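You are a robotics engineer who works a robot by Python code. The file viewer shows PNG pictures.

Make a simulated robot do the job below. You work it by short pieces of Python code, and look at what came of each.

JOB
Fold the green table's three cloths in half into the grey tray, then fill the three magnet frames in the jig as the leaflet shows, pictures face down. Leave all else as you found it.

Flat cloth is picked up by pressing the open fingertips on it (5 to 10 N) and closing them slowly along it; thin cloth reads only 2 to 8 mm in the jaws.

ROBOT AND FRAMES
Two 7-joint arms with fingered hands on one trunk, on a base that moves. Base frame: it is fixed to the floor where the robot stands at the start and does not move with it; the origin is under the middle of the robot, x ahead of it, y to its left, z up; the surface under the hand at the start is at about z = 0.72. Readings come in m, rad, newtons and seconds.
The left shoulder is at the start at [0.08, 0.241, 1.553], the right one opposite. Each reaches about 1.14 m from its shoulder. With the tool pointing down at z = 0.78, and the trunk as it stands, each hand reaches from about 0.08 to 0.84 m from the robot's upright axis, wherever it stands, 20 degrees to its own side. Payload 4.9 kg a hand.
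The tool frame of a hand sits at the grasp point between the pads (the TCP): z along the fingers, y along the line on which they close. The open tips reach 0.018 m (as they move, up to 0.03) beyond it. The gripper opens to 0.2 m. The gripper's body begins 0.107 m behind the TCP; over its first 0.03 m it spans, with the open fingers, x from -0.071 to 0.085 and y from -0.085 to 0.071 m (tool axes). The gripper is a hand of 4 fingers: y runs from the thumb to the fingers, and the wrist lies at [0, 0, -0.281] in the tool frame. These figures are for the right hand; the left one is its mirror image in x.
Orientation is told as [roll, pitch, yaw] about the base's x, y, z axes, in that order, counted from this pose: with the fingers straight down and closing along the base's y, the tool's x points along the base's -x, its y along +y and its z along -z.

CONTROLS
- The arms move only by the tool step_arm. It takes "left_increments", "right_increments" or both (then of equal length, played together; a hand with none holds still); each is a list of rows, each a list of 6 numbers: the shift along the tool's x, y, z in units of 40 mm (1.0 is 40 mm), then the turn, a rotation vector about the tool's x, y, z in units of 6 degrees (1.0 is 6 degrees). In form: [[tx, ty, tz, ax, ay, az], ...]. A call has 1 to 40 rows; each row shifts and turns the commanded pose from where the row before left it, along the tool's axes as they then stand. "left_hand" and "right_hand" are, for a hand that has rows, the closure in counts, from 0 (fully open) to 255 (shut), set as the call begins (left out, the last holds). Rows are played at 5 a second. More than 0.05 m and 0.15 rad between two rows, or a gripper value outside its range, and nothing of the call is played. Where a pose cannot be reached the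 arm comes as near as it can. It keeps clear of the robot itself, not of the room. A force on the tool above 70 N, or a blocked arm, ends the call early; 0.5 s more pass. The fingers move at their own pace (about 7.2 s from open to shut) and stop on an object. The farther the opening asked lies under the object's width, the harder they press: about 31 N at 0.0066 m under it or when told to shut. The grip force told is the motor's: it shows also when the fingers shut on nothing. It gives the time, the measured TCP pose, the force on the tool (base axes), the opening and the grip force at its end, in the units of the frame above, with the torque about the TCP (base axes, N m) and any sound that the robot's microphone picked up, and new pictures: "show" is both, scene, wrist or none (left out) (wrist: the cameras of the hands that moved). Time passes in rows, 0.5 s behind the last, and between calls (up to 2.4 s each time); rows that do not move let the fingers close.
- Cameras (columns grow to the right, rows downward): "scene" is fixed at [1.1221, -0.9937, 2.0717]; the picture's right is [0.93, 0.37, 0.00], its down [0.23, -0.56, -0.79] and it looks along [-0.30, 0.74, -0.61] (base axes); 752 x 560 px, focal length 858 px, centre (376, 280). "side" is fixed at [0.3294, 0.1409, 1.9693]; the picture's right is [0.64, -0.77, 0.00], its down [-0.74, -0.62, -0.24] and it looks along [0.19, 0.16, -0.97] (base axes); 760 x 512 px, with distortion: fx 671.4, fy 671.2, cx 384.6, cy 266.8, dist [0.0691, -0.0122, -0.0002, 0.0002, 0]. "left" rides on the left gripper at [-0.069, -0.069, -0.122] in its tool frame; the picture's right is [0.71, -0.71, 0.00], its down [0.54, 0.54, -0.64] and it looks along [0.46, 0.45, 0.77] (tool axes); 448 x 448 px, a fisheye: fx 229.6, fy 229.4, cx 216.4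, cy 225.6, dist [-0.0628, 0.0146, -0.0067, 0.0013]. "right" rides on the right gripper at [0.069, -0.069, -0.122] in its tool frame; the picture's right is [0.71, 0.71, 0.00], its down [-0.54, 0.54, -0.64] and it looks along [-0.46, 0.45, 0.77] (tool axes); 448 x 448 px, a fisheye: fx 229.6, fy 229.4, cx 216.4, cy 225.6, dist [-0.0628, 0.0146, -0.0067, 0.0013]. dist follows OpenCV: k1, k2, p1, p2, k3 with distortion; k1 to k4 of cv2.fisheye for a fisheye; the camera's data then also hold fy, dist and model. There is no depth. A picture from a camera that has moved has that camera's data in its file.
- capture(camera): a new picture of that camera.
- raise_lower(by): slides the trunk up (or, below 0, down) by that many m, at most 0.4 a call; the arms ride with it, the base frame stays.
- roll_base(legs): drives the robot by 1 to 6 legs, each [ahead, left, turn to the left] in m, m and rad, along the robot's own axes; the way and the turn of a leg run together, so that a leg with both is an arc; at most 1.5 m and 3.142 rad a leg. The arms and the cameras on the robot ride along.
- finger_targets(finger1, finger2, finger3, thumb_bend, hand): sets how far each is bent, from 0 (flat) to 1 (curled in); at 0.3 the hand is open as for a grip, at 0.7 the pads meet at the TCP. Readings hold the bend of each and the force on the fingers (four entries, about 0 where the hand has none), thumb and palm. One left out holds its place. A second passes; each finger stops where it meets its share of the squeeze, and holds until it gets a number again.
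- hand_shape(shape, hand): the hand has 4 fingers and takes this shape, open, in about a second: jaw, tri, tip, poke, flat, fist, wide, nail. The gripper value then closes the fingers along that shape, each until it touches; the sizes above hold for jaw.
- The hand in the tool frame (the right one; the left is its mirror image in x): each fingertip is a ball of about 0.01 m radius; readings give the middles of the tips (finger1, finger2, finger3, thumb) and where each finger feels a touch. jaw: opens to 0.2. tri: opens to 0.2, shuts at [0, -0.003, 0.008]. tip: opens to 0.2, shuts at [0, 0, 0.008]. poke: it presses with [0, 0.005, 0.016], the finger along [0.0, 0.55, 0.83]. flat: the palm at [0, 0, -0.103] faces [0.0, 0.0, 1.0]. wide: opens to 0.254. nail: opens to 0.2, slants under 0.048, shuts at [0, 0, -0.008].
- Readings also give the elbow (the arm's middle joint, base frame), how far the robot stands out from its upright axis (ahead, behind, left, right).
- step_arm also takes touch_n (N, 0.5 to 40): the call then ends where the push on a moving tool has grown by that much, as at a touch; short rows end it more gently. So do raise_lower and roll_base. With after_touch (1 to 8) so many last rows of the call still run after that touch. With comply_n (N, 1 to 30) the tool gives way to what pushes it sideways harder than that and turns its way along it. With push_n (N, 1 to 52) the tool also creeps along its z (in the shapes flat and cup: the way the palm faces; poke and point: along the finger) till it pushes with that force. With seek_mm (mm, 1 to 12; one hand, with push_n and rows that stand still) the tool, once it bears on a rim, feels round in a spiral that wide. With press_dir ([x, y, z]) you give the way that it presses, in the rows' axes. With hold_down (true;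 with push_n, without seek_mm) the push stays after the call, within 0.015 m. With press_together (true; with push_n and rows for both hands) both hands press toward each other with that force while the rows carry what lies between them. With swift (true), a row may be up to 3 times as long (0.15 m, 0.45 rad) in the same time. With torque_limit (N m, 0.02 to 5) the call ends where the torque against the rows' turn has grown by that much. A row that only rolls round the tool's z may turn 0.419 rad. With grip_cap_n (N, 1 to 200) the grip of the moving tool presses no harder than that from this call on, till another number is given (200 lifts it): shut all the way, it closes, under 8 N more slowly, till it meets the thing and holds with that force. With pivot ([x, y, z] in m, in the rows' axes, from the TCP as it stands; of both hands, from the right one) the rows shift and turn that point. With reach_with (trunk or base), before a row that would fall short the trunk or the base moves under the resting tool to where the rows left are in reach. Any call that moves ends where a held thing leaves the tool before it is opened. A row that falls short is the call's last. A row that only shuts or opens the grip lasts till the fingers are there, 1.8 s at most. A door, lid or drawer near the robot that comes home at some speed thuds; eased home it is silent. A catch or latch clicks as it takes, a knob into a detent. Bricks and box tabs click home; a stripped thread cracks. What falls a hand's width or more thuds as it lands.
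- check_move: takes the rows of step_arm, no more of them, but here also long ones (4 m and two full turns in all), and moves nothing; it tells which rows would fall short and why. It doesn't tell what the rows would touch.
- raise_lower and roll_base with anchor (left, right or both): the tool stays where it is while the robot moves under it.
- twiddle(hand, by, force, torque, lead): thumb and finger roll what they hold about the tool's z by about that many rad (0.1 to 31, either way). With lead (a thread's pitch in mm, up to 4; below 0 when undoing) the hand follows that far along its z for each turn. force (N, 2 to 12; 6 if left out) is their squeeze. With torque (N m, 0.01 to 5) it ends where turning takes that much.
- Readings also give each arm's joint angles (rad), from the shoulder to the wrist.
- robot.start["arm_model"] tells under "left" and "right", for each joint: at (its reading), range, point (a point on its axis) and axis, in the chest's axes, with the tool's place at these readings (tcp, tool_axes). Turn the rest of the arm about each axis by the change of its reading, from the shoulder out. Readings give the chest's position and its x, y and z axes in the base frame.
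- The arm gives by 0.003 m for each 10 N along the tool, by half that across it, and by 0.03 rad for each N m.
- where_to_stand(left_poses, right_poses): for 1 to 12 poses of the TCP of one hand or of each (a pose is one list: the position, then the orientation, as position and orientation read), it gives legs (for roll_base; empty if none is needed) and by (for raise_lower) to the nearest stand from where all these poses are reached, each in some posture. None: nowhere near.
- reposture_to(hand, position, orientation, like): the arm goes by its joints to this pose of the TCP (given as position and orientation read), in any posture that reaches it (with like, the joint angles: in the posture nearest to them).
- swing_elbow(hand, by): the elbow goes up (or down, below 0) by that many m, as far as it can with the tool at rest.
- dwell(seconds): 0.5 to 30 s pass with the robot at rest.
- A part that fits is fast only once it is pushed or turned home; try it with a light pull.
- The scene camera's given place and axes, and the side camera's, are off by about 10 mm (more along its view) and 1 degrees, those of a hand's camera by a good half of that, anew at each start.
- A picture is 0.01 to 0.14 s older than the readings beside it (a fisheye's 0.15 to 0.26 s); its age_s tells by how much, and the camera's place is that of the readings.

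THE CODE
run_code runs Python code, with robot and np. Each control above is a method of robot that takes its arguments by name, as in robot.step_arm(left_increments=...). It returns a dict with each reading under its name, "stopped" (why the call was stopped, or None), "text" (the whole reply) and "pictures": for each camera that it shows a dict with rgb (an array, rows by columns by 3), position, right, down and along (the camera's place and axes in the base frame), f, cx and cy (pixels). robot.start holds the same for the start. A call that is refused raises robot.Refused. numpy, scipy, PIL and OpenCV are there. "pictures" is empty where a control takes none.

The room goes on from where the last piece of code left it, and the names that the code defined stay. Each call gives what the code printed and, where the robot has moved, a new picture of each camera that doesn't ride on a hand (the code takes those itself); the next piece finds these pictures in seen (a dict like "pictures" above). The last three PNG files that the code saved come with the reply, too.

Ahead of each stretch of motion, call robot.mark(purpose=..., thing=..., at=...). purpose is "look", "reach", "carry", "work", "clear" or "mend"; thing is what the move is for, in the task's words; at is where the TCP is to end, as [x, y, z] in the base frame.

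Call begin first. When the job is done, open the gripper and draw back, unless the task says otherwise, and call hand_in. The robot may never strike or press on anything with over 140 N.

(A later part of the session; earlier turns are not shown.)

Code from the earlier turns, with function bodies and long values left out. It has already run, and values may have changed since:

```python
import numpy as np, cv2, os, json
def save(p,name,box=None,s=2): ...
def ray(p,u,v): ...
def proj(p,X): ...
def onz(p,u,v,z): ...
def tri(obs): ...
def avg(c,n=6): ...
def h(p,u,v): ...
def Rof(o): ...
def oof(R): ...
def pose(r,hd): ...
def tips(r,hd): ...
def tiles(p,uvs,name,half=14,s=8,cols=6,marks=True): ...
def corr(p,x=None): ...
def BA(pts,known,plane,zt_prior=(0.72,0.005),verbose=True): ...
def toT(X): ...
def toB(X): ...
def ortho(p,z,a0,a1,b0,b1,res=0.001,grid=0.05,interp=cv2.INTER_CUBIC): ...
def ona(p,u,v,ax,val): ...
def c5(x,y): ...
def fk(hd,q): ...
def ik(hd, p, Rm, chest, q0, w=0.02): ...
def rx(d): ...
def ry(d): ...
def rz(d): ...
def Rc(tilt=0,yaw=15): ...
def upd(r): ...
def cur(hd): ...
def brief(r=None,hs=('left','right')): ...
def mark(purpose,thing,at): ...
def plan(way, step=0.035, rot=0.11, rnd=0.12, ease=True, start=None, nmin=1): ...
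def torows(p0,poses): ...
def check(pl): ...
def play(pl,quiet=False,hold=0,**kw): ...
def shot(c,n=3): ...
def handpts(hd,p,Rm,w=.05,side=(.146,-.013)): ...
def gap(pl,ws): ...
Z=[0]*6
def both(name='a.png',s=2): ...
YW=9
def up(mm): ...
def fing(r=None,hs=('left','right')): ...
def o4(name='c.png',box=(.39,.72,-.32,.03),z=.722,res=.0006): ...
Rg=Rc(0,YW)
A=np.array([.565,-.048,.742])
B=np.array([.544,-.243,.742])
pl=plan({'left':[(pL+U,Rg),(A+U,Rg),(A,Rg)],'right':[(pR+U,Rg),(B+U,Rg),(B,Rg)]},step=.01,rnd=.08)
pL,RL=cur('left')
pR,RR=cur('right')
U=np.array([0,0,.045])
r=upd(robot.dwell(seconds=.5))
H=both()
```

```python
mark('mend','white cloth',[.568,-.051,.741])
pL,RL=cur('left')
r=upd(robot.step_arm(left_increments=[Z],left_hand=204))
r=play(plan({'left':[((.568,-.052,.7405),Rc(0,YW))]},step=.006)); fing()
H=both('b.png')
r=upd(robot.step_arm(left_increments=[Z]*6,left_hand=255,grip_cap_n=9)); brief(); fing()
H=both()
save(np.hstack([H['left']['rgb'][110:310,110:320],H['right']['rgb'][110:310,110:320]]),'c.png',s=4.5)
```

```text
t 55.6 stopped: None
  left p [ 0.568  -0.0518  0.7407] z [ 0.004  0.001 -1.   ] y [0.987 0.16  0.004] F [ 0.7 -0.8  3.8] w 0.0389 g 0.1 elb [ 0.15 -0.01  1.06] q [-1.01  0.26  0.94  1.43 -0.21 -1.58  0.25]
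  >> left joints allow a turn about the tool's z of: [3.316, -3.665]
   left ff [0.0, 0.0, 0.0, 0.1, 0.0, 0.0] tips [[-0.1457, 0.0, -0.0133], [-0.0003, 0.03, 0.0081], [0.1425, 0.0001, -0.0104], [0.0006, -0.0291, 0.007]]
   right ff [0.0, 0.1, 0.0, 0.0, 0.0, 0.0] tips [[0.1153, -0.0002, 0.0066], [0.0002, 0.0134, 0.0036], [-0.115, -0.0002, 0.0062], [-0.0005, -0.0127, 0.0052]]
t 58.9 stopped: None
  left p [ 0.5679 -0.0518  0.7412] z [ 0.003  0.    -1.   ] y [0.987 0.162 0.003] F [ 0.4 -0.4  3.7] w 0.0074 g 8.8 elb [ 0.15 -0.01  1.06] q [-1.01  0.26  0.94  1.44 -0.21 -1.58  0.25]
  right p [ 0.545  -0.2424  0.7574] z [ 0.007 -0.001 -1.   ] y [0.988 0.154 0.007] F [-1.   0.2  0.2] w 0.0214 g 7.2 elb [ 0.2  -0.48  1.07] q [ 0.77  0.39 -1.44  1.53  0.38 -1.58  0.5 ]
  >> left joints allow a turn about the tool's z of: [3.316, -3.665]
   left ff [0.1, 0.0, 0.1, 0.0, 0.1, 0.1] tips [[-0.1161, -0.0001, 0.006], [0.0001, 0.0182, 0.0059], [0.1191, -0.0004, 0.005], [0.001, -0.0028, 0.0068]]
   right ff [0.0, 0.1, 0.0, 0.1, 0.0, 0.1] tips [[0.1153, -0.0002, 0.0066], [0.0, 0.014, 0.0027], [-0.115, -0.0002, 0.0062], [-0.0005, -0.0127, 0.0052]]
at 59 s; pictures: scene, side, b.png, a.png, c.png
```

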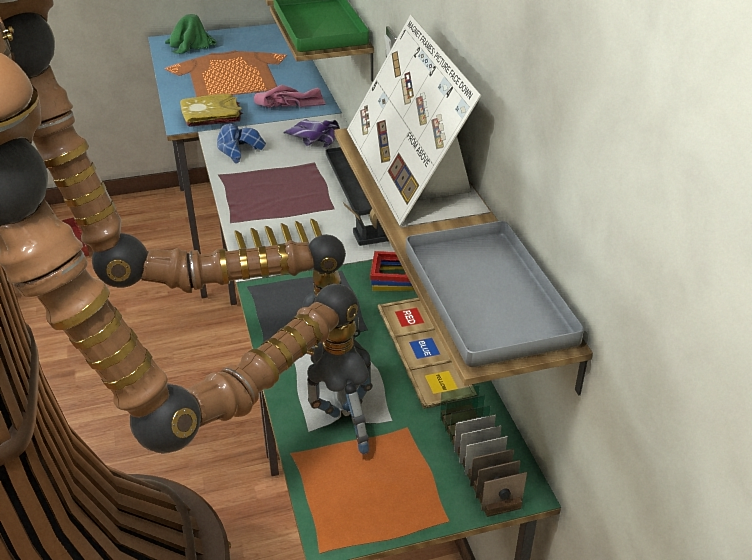

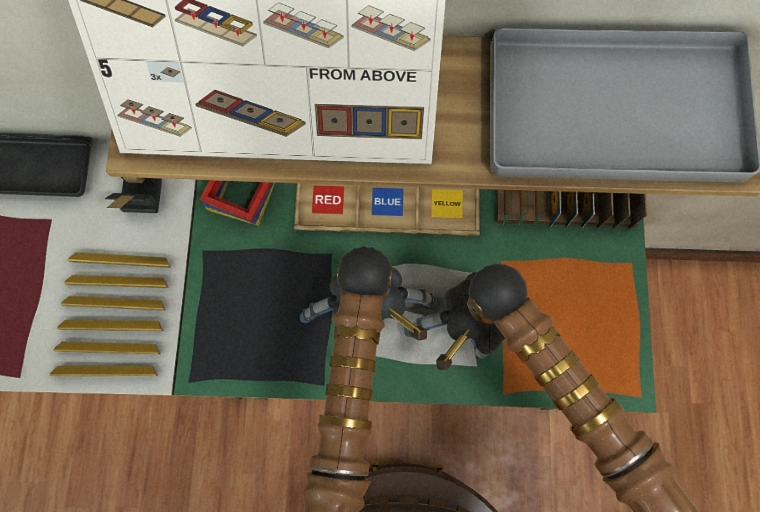

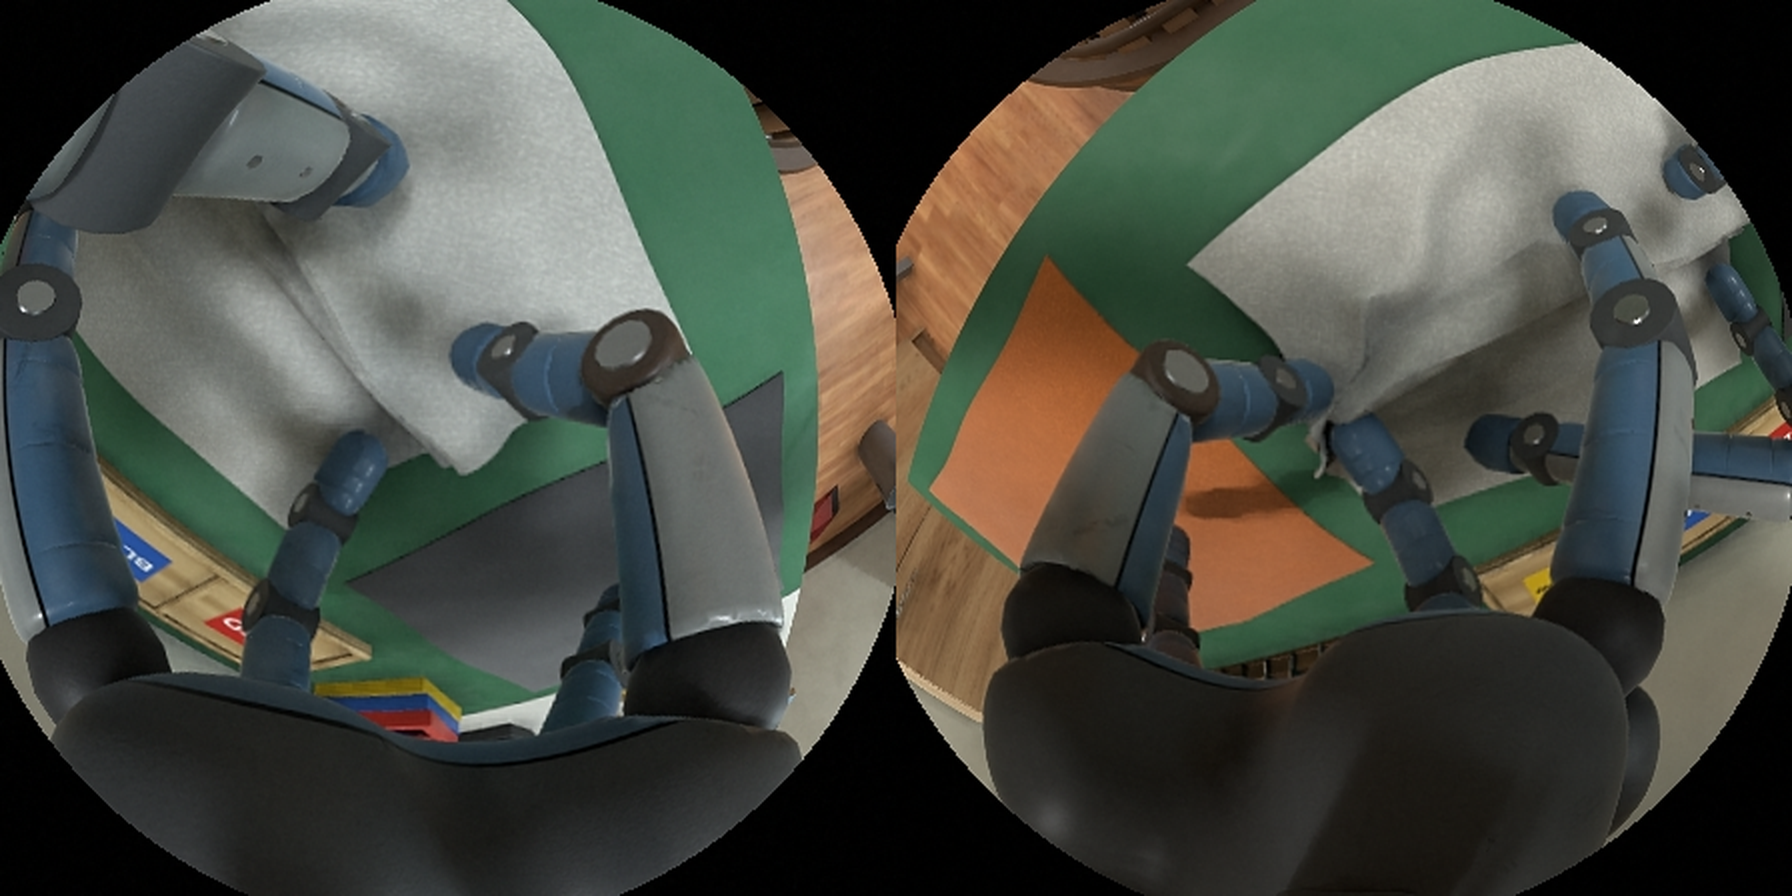

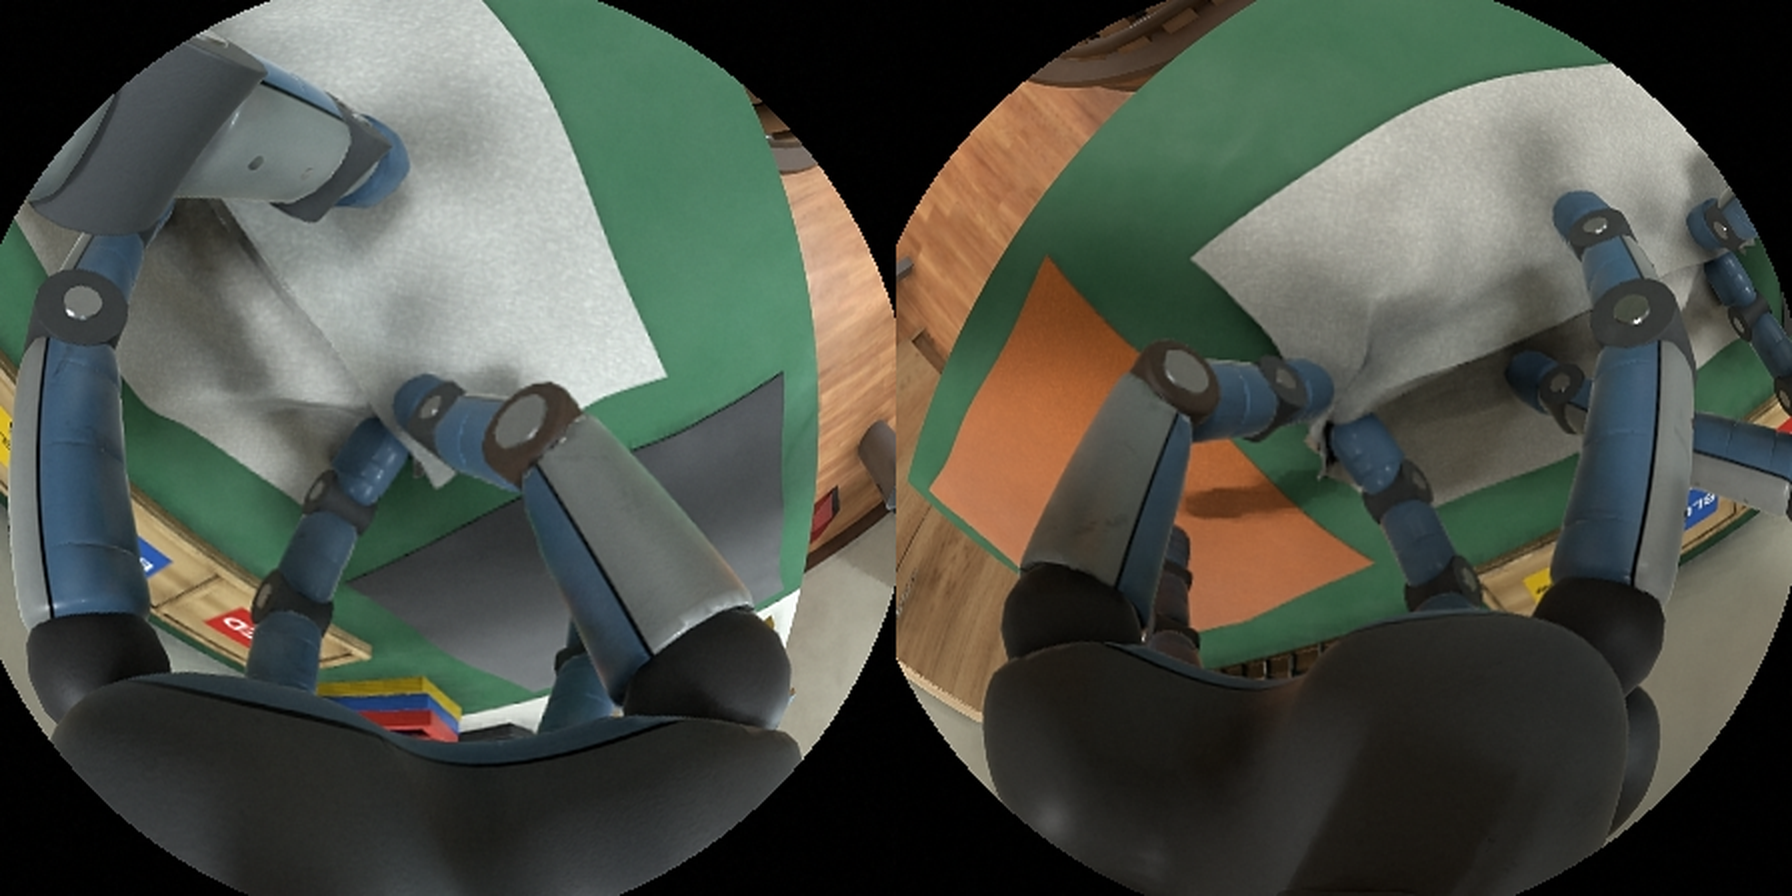

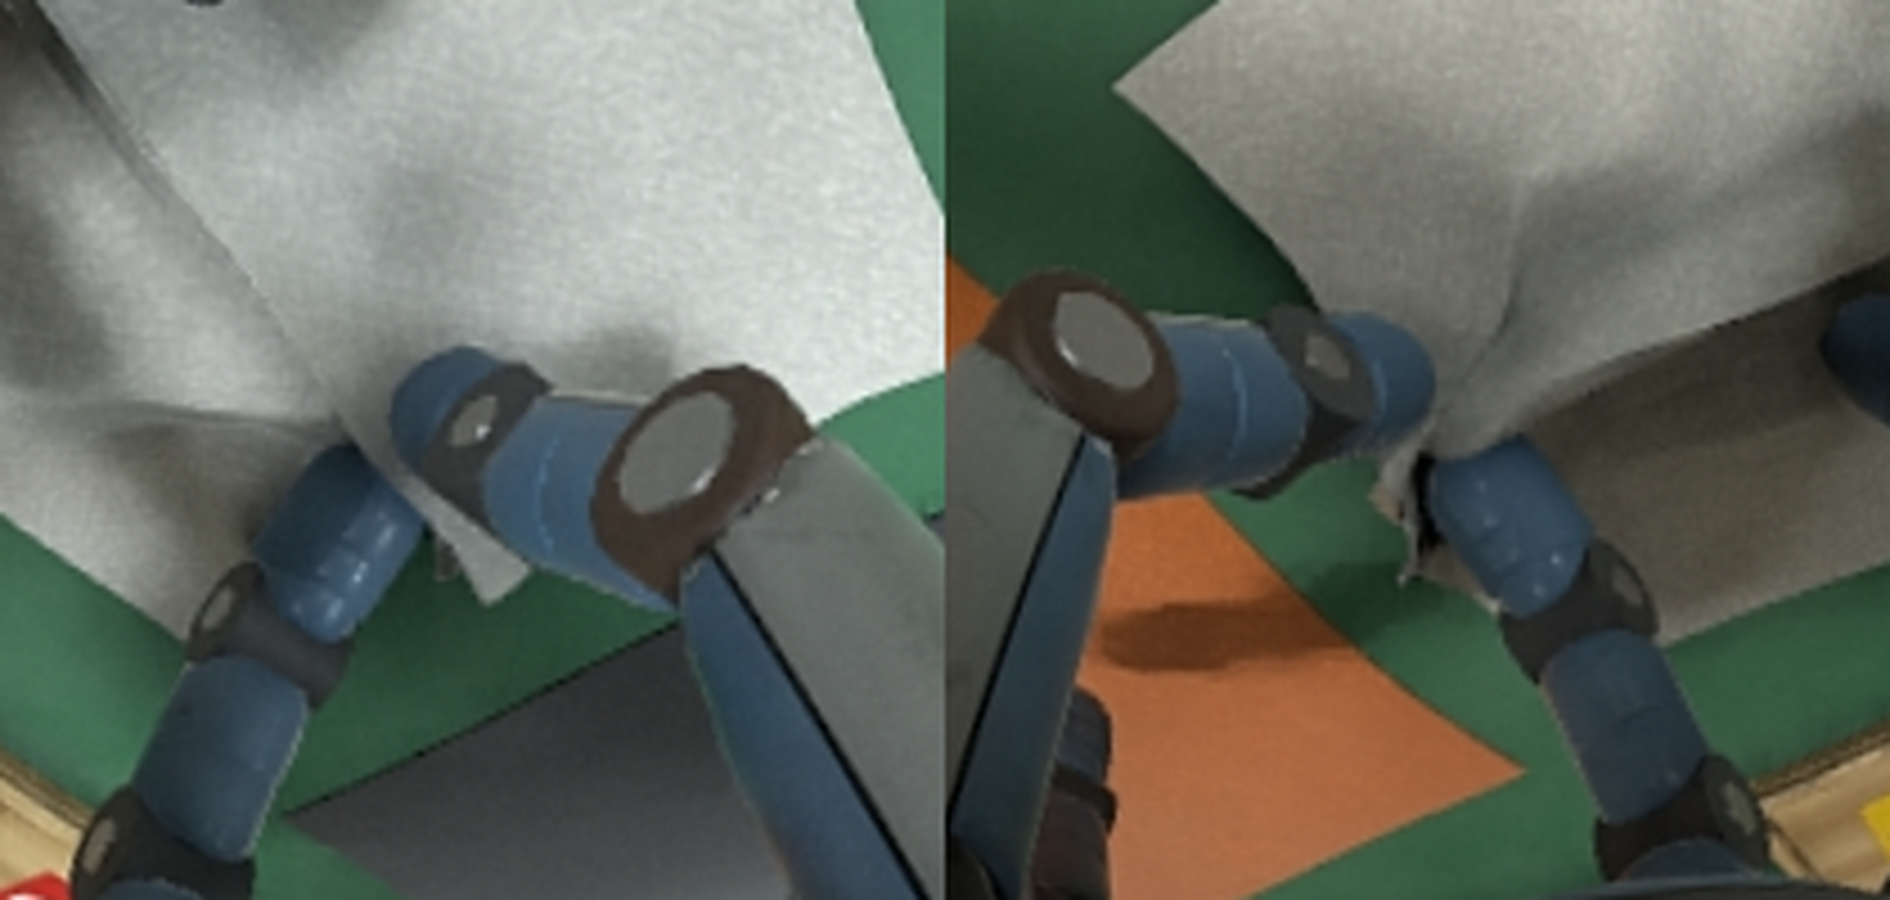

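```python
mark('work','white cloth',[.54,-.17,.92])
pL,RL=cur('left'); pR,RR=cur('right')
def pair(c,tilt=0,yaw=14,d=.192):
    c=np.array(c,float); return (c+[0,d/2,0],Rc(tilt,yaw)),(c-[0,d/2,0],Rc(tilt,yaw))
def two(lst): return {'left':[x[0] for x in lst],'right':[x[1] for x in lst]}
w=[(((.566,-.052,.785),RL),((.547,-.2425,.785),RR)),pair((.553,-.15,.86)),pair((.54,-.17,.92))]
pl=plan(two(w),step=[.01,.018,.02]); print(gap(pl,[.0]).min())
r=play(pl); fing()
H=both(); save(shot('scene'),'c.png',(230,230,430,460),5)
```

```text
0.016
t 62.2 stopped: None
  left p [ 0.5401 -0.0739  0.9199] z [-0.     0.002 -1.   ] y [0.972 0.236 0.   ] F [ 1.3 -0.8 -1.3] w 0.007 g 8.5 elb [ 0.15 -0.03  1.06] q [-1.09  0.28  0.91  1.85 -0.25 -2.01  0.34]
  right p [ 0.5399 -0.2664  0.9203] z [ 0.004  0.003 -1.   ] y [0.97  0.245 0.005] F [1.2 1.4 0.7] w 0.0214 g 6.5 elb [ 0.23 -0.52  1.09] q [ 0.82  0.48 -1.38  1.88  0.51 -1.92  0.49]
  >> left joints allow a turn about the tool's z of: [3.316, -3.491]
  >> right joints allow a turn about the tool's z of: [2.618, -4.189]
   left ff [0.0, 0.0, 0.1, 0.0, 0.0, 0.0] tips [[-0.1163, -0.0005, 0.0068], [0.0001, 0.0182, 0.0059], [0.1152, 0.0005, 0.0057], [0.001, -0.0028, 0.0068]]
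   right ff [0.1, 0.0, 0.1, 0.0, 0.1, 0.0] tips [[0.1153, -0.0002, 0.0066], [-0.0001, 0.0129, 0.0026], [-0.115, -0.0002, 0.0062], [-0.0005, -0.0127, 0.0052]]
at 62 s; pictures: scene, side, a.png, c.png
```

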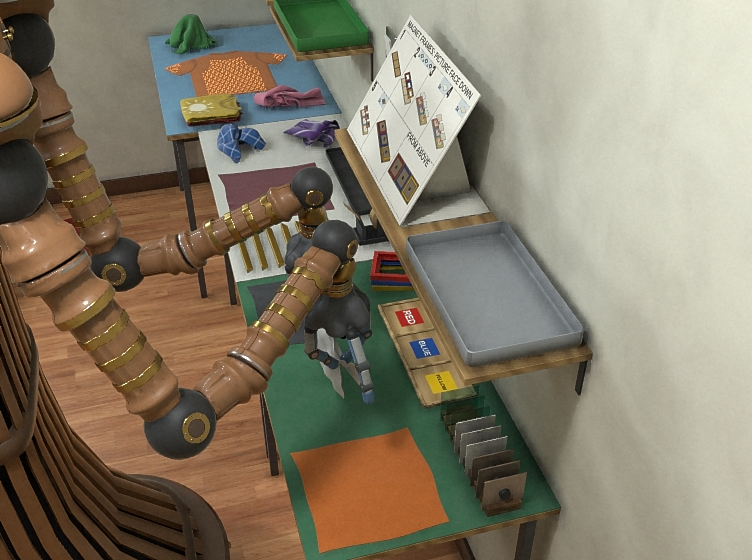

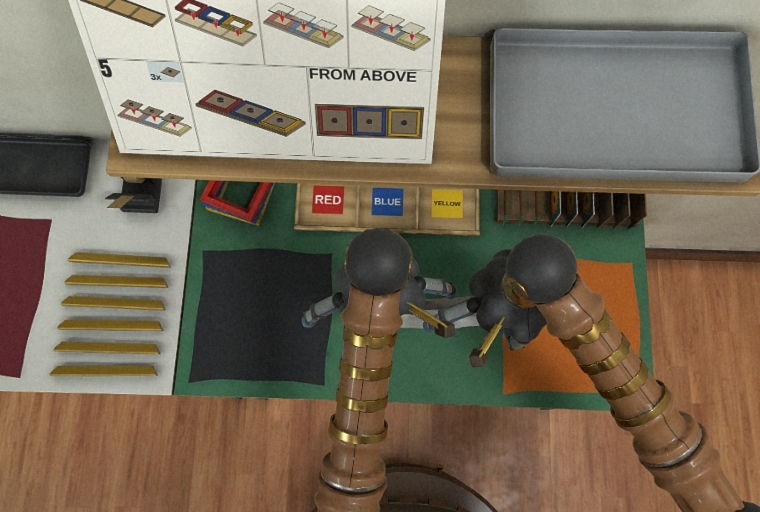

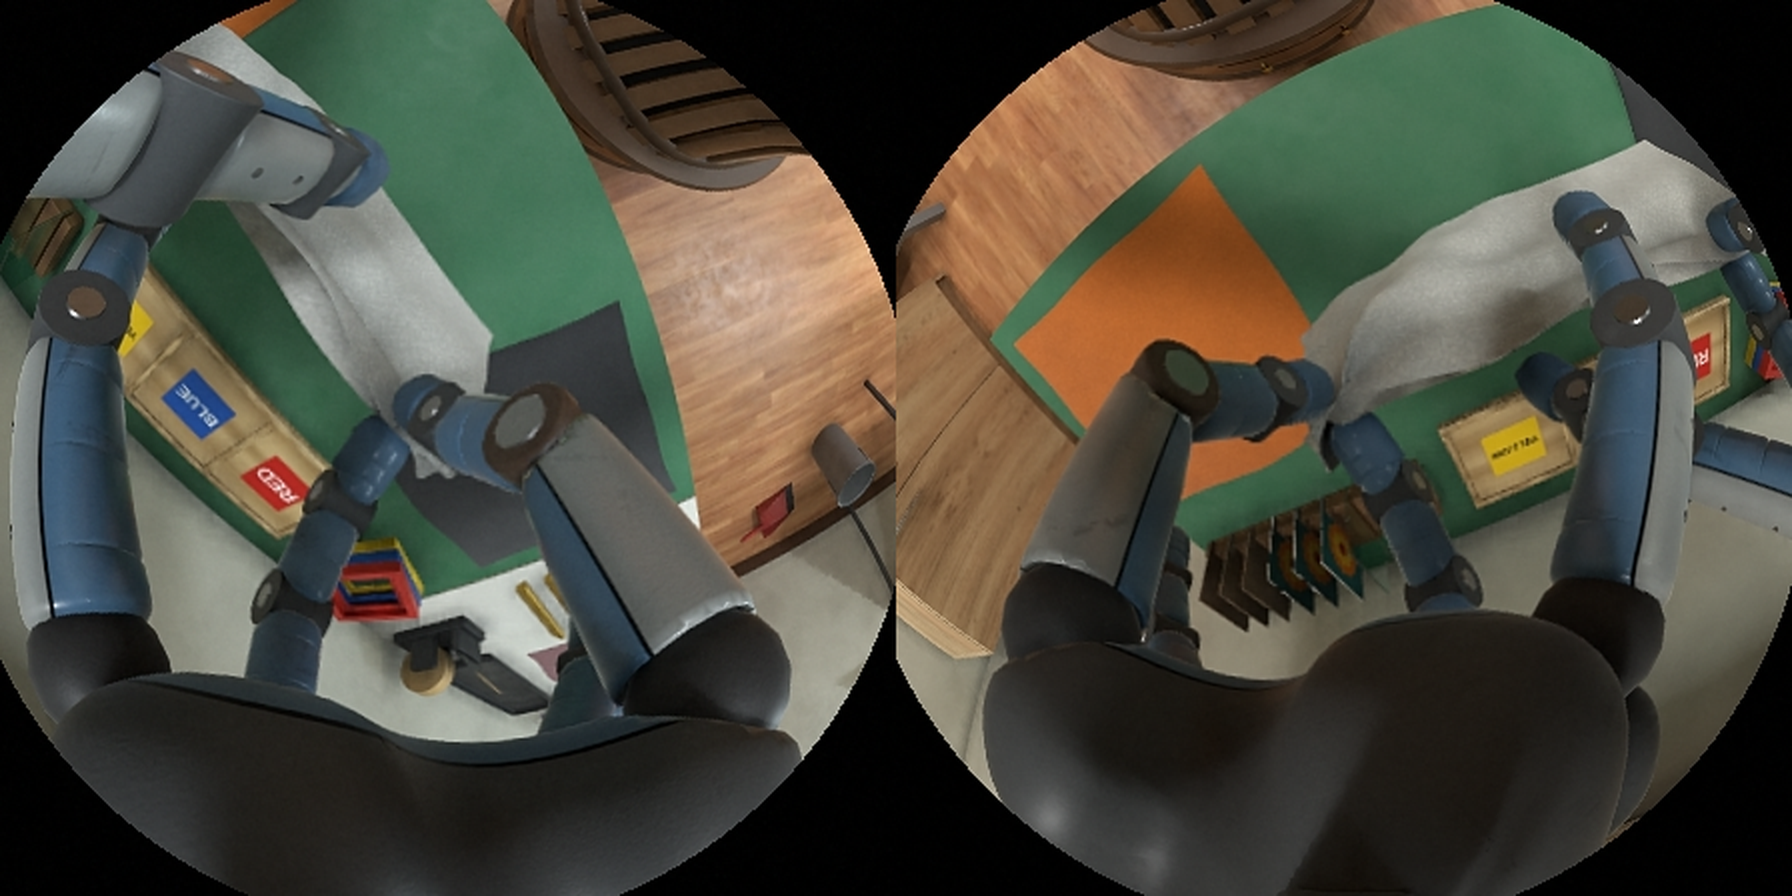

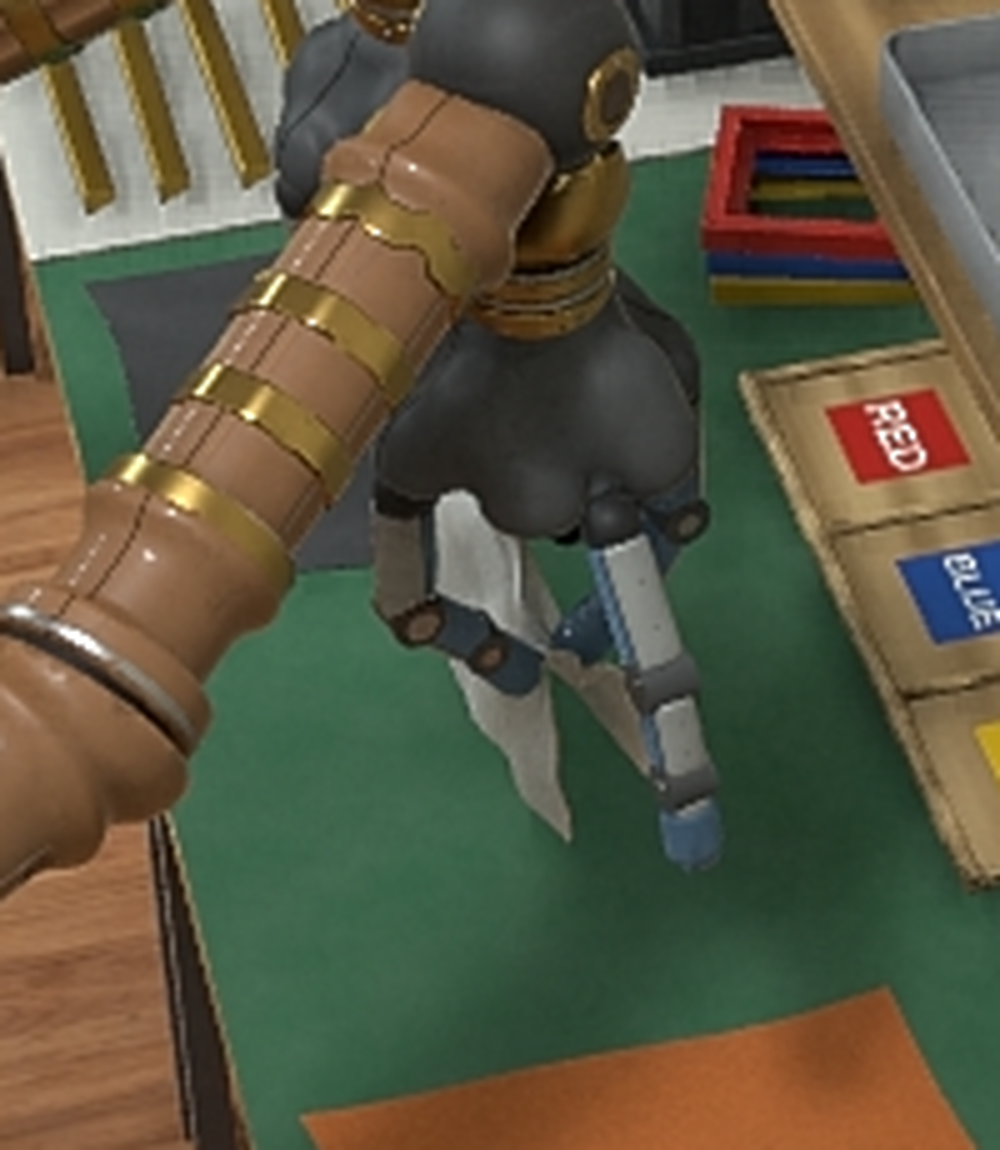

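```python
mark('carry','white cloth',[.735,-.405,1.16])
w=[pair((.57,-.29,1.08),25),pair((.61,-.405,1.295),40),pair((.78,-.405,1.295),40),pair((.843,-.405,1.265),40)]
pl=plan(two(w),step=[.03,.03,.025,.02],rot=.08); r=check(pl)
if 'every row is in reach' in r['text']:
    r=play(pl); fing()
    H=both(); save(shot('scene'),'c.png',(380,130,620,400),4)
```

```text
CHECK 27 every row is in reach
left fingertips at the last pose, as now bent (base frame): [[0.945, 0.198, 1.278], [0.867, 0.285, 1.272], [0.774, 0.349, 1.243], [0.858, 0.272, 1.258]]
right fingertips at the last pose, as now bent (base frame): [[0.892, 0.197, 1.242], [0.981, 0.129, 1.27], [1.061, 0.046, 1.278], [0.97, 0.113, 1.252]]
t 68.9 stopped: None
  left p [ 0.8435 -0.3092  1.265 ] z [ 0.641  0.002 -0.768] y [0.744 0.243 0.622] F [ 0.2 -0.8  1.8] w 0.0068 g 9.1 elb [ 0.31 -0.21  1.28] q [-0.92  1.01  0.59  1.35 -0.74 -1.49  0.41]
  right p [ 0.8435 -0.5008  1.264 ] z [ 0.641 -0.004 -0.767] y [0.746 0.239 0.622] F [-0.5  2.9 -1.3] w 0.0185 g 6.9 elb [ 0.33 -0.68  1.3 ] q [ 0.88  1.1  -1.09  1.74  0.74 -1.49  0.3 ]
  >> left joints allow a turn about the tool's z of: [4.712, -2.793]
  >> right joints allow a turn about the tool's z of: [3.665, -3.84]
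   left ff [0.0, 0.1, 0.1, 0.0, 0.0, 0.0] tips [[-0.1163, -0.0005, 0.0068], [0.0001, 0.0182, 0.0059], [0.1152, 0.0005, 0.0057], [-0.0002, -0.0021, 0.0067]]
   right ff [0.0, 0.1, 0.0, 0.0, 0.0, 0.1] tips [[0.1153, -0.0002, 0.0066], [0.0003, 0.0116, 0.0037], [-0.115, -0.0002, 0.0062], [-0.0008, -0.0107, 0.0039]]
at 69 s; pictures: scene, side, a.png, c.png
```

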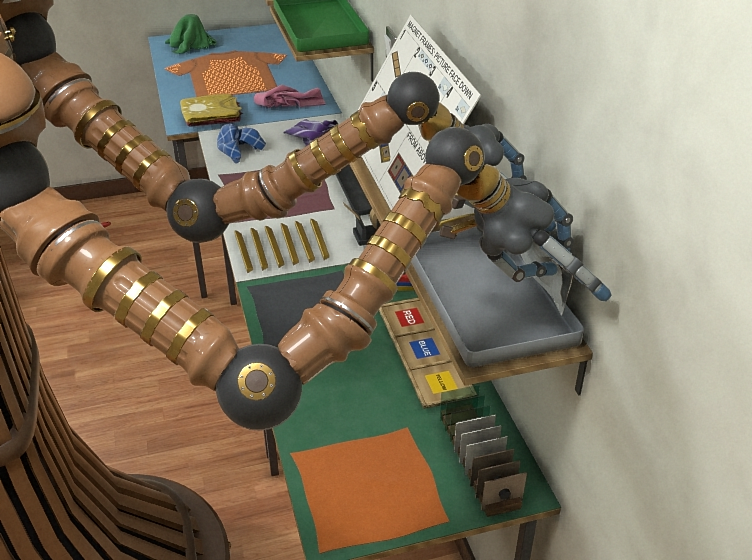

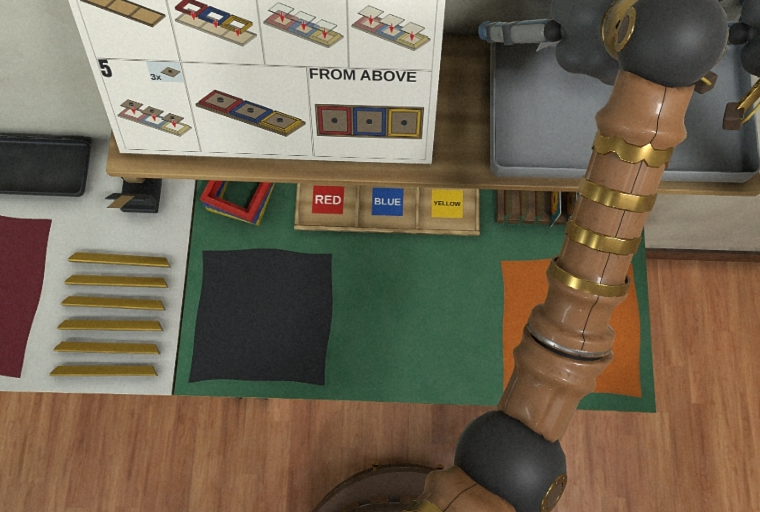

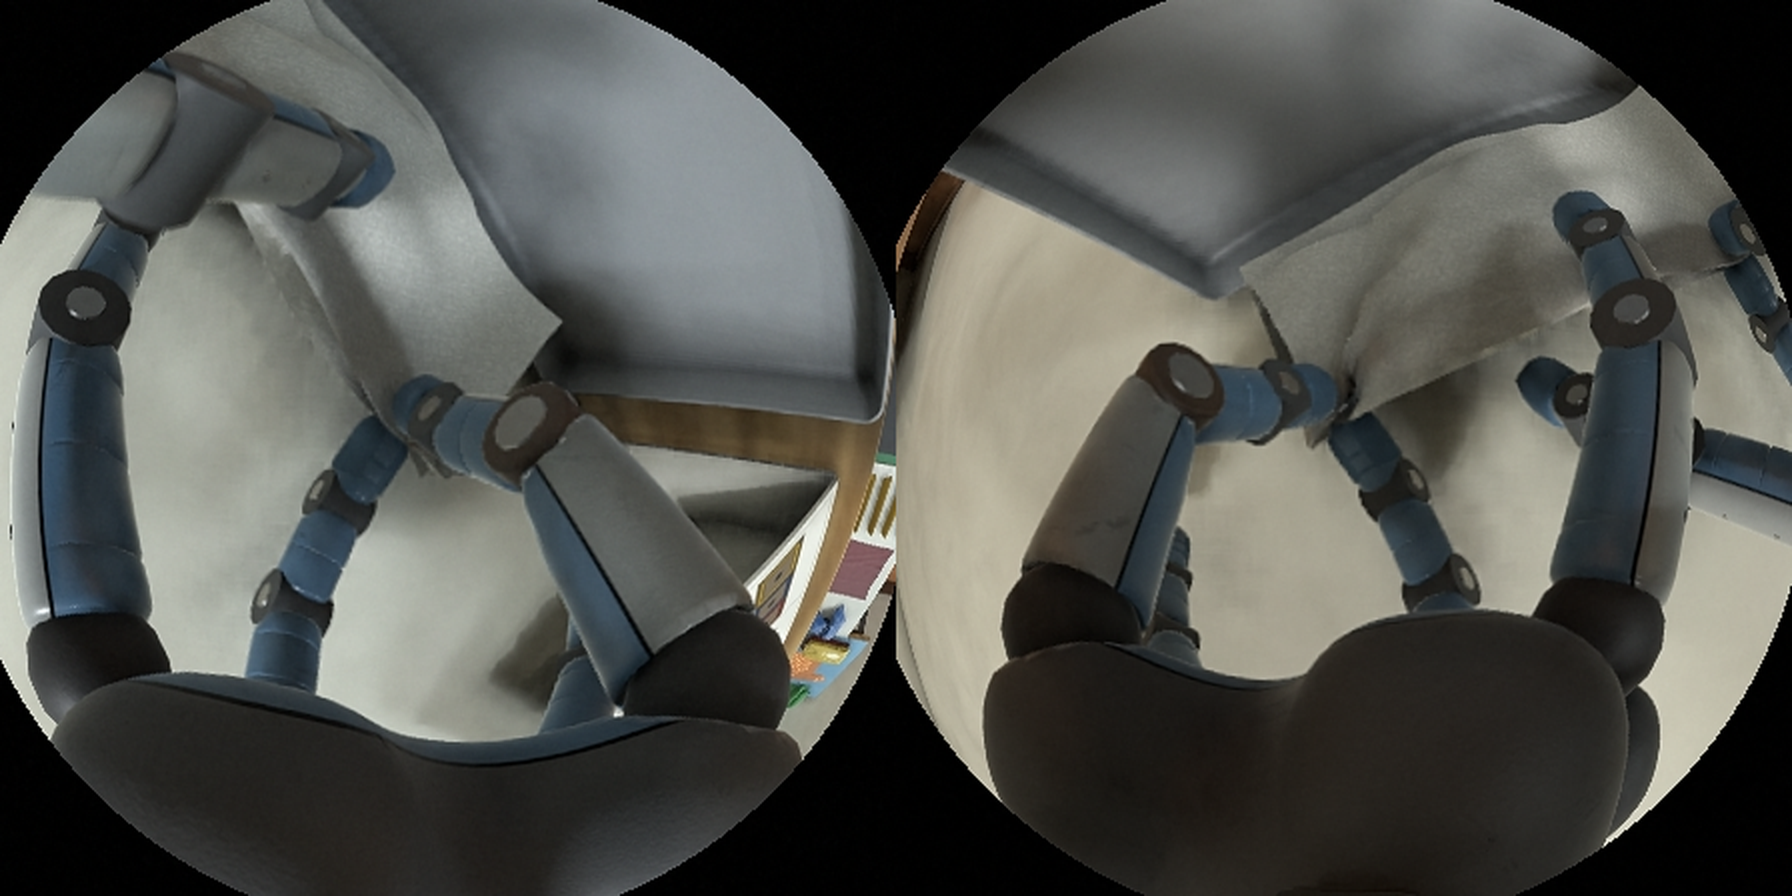

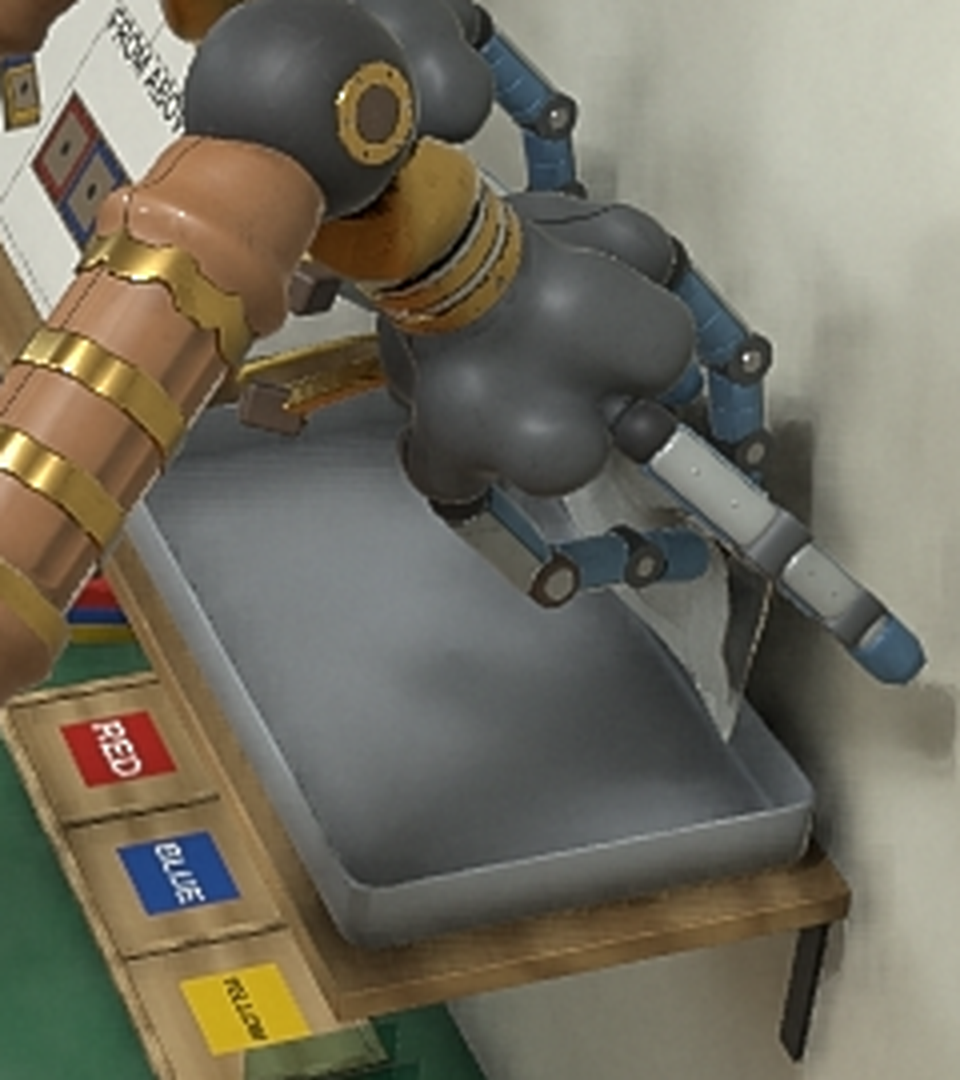

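```python
Hs=shot('scene')
X,e=tri([(corr(Hs),561.5,315),(corr(H['right']),171.6,133)]); print(toT(X),e)
for z in (1.14,1.15,1.16,1.17): print(z,toT(onz(corr(H['left']),280,160.5,z)),toT(onz(corr(H['left']),220,65,z)),toT(onz(corr(H['right']),290,67,z)))
# tray corners from the hand cameras
print(toT(tri([(corr(Hs),583,330),(corr(H['right']),158,149)])[0]), toT(onz(corr(H['left']),440,210,1.151)))
```

```text
[ 0.8581 -0.5226  1.1662] [0.0002, 0.0002]
1.14 [ 0.8685 -0.2608  1.14  ] [ 0.8757 -0.3855  1.14  ] [ 0.8798 -0.3798  1.14  ]
1.15 [ 0.8609 -0.2675  1.15  ] [ 0.8677 -0.3854  1.15  ] [ 0.869 -0.384  1.15 ]
1.16 [ 0.8533 -0.2742  1.16  ] [ 0.8597 -0.3853  1.16  ] [ 0.8581 -0.3882  1.16  ]
1.17 [ 0.8457 -0.2809  1.17  ] [ 0.8517 -0.3852  1.17  ] [ 0.8472 -0.3924  1.17  ]
[ 0.8822 -0.5549  1.1546] [ 0.6835 -0.2175  1.151 ]
at 69 s; pictures: none, as the robot has not moved
```

```python
BC=-.405
w=[pair((.843,BC,1.224),40),pair((.815,BC,1.212),36),pair((.785,BC,1.19),27),pair((.76,BC,1.168),16),pair((.744,BC,1.152),6)]
pl=plan(two(w),step=.012,rot=.06); r=check(pl)
if 'every row is in reach' in r['text']:
    r=play(pl); fing()
    H=both(); save(shot('scene'),'c.png',(380,130,620,400),4)
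```

```text
CHECK 17 every row is in reach
left fingertips at the last pose, as now bent (base frame): [[0.869, 0.139, 1.148], [0.789, 0.225, 1.148], [0.688, 0.283, 1.143], [0.777, 0.21, 1.145]]
right fingertips at the last pose, as now bent (base frame): [[0.805, 0.129, 1.143], [0.903, 0.068, 1.15], [0.986, -0.013, 1.149], [0.889, 0.05, 1.147]]
t 73.0 stopped: None
  left p [ 0.744  -0.3095  1.152 ] z [ 0.103 -0.006 -0.995] y [0.966 0.238 0.099] F [ 2.  -0.7  1.1] w 0.0067 g 9.1 elb [ 0.33 -0.21  1.3 ] q [-0.89  1.08  0.73  1.14 -0.71 -1.87  0.41]
  right p [ 0.7437 -0.5018  1.1526] z [ 0.106  0.002 -0.994] y [0.964 0.244 0.103] F [0.4 1.1 1.4] w 0.0184 g 7.0 elb [ 0.35 -0.68  1.32] q [ 0.85  1.16 -1.21  1.57  1.08 -1.8   0.3 ]
  >> left joints allow a turn about the tool's z of: [4.189, -2.793]
  >> right joints allow a turn about the tool's z of: [2.793, -3.316]
   left ff [0.1, 0.0, 0.0, 0.1, 0.1, 0.0] tips [[-0.1163, -0.0005, 0.0068], [0.0001, 0.0182, 0.0059], [0.1152, 0.0005, 0.0057], [-0.0009, -0.0032, 0.0072]]
   right ff [0.0, 0.1, 0.0, 0.0, 0.0, 0.0] tips [[0.1153, -0.0002, 0.0066], [0.0003, 0.0116, 0.0037], [-0.115, -0.0002, 0.0062], [-0.0003, -0.0116, 0.0051]]
at 73 s; pictures: scene, side, a.png, c.png
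```

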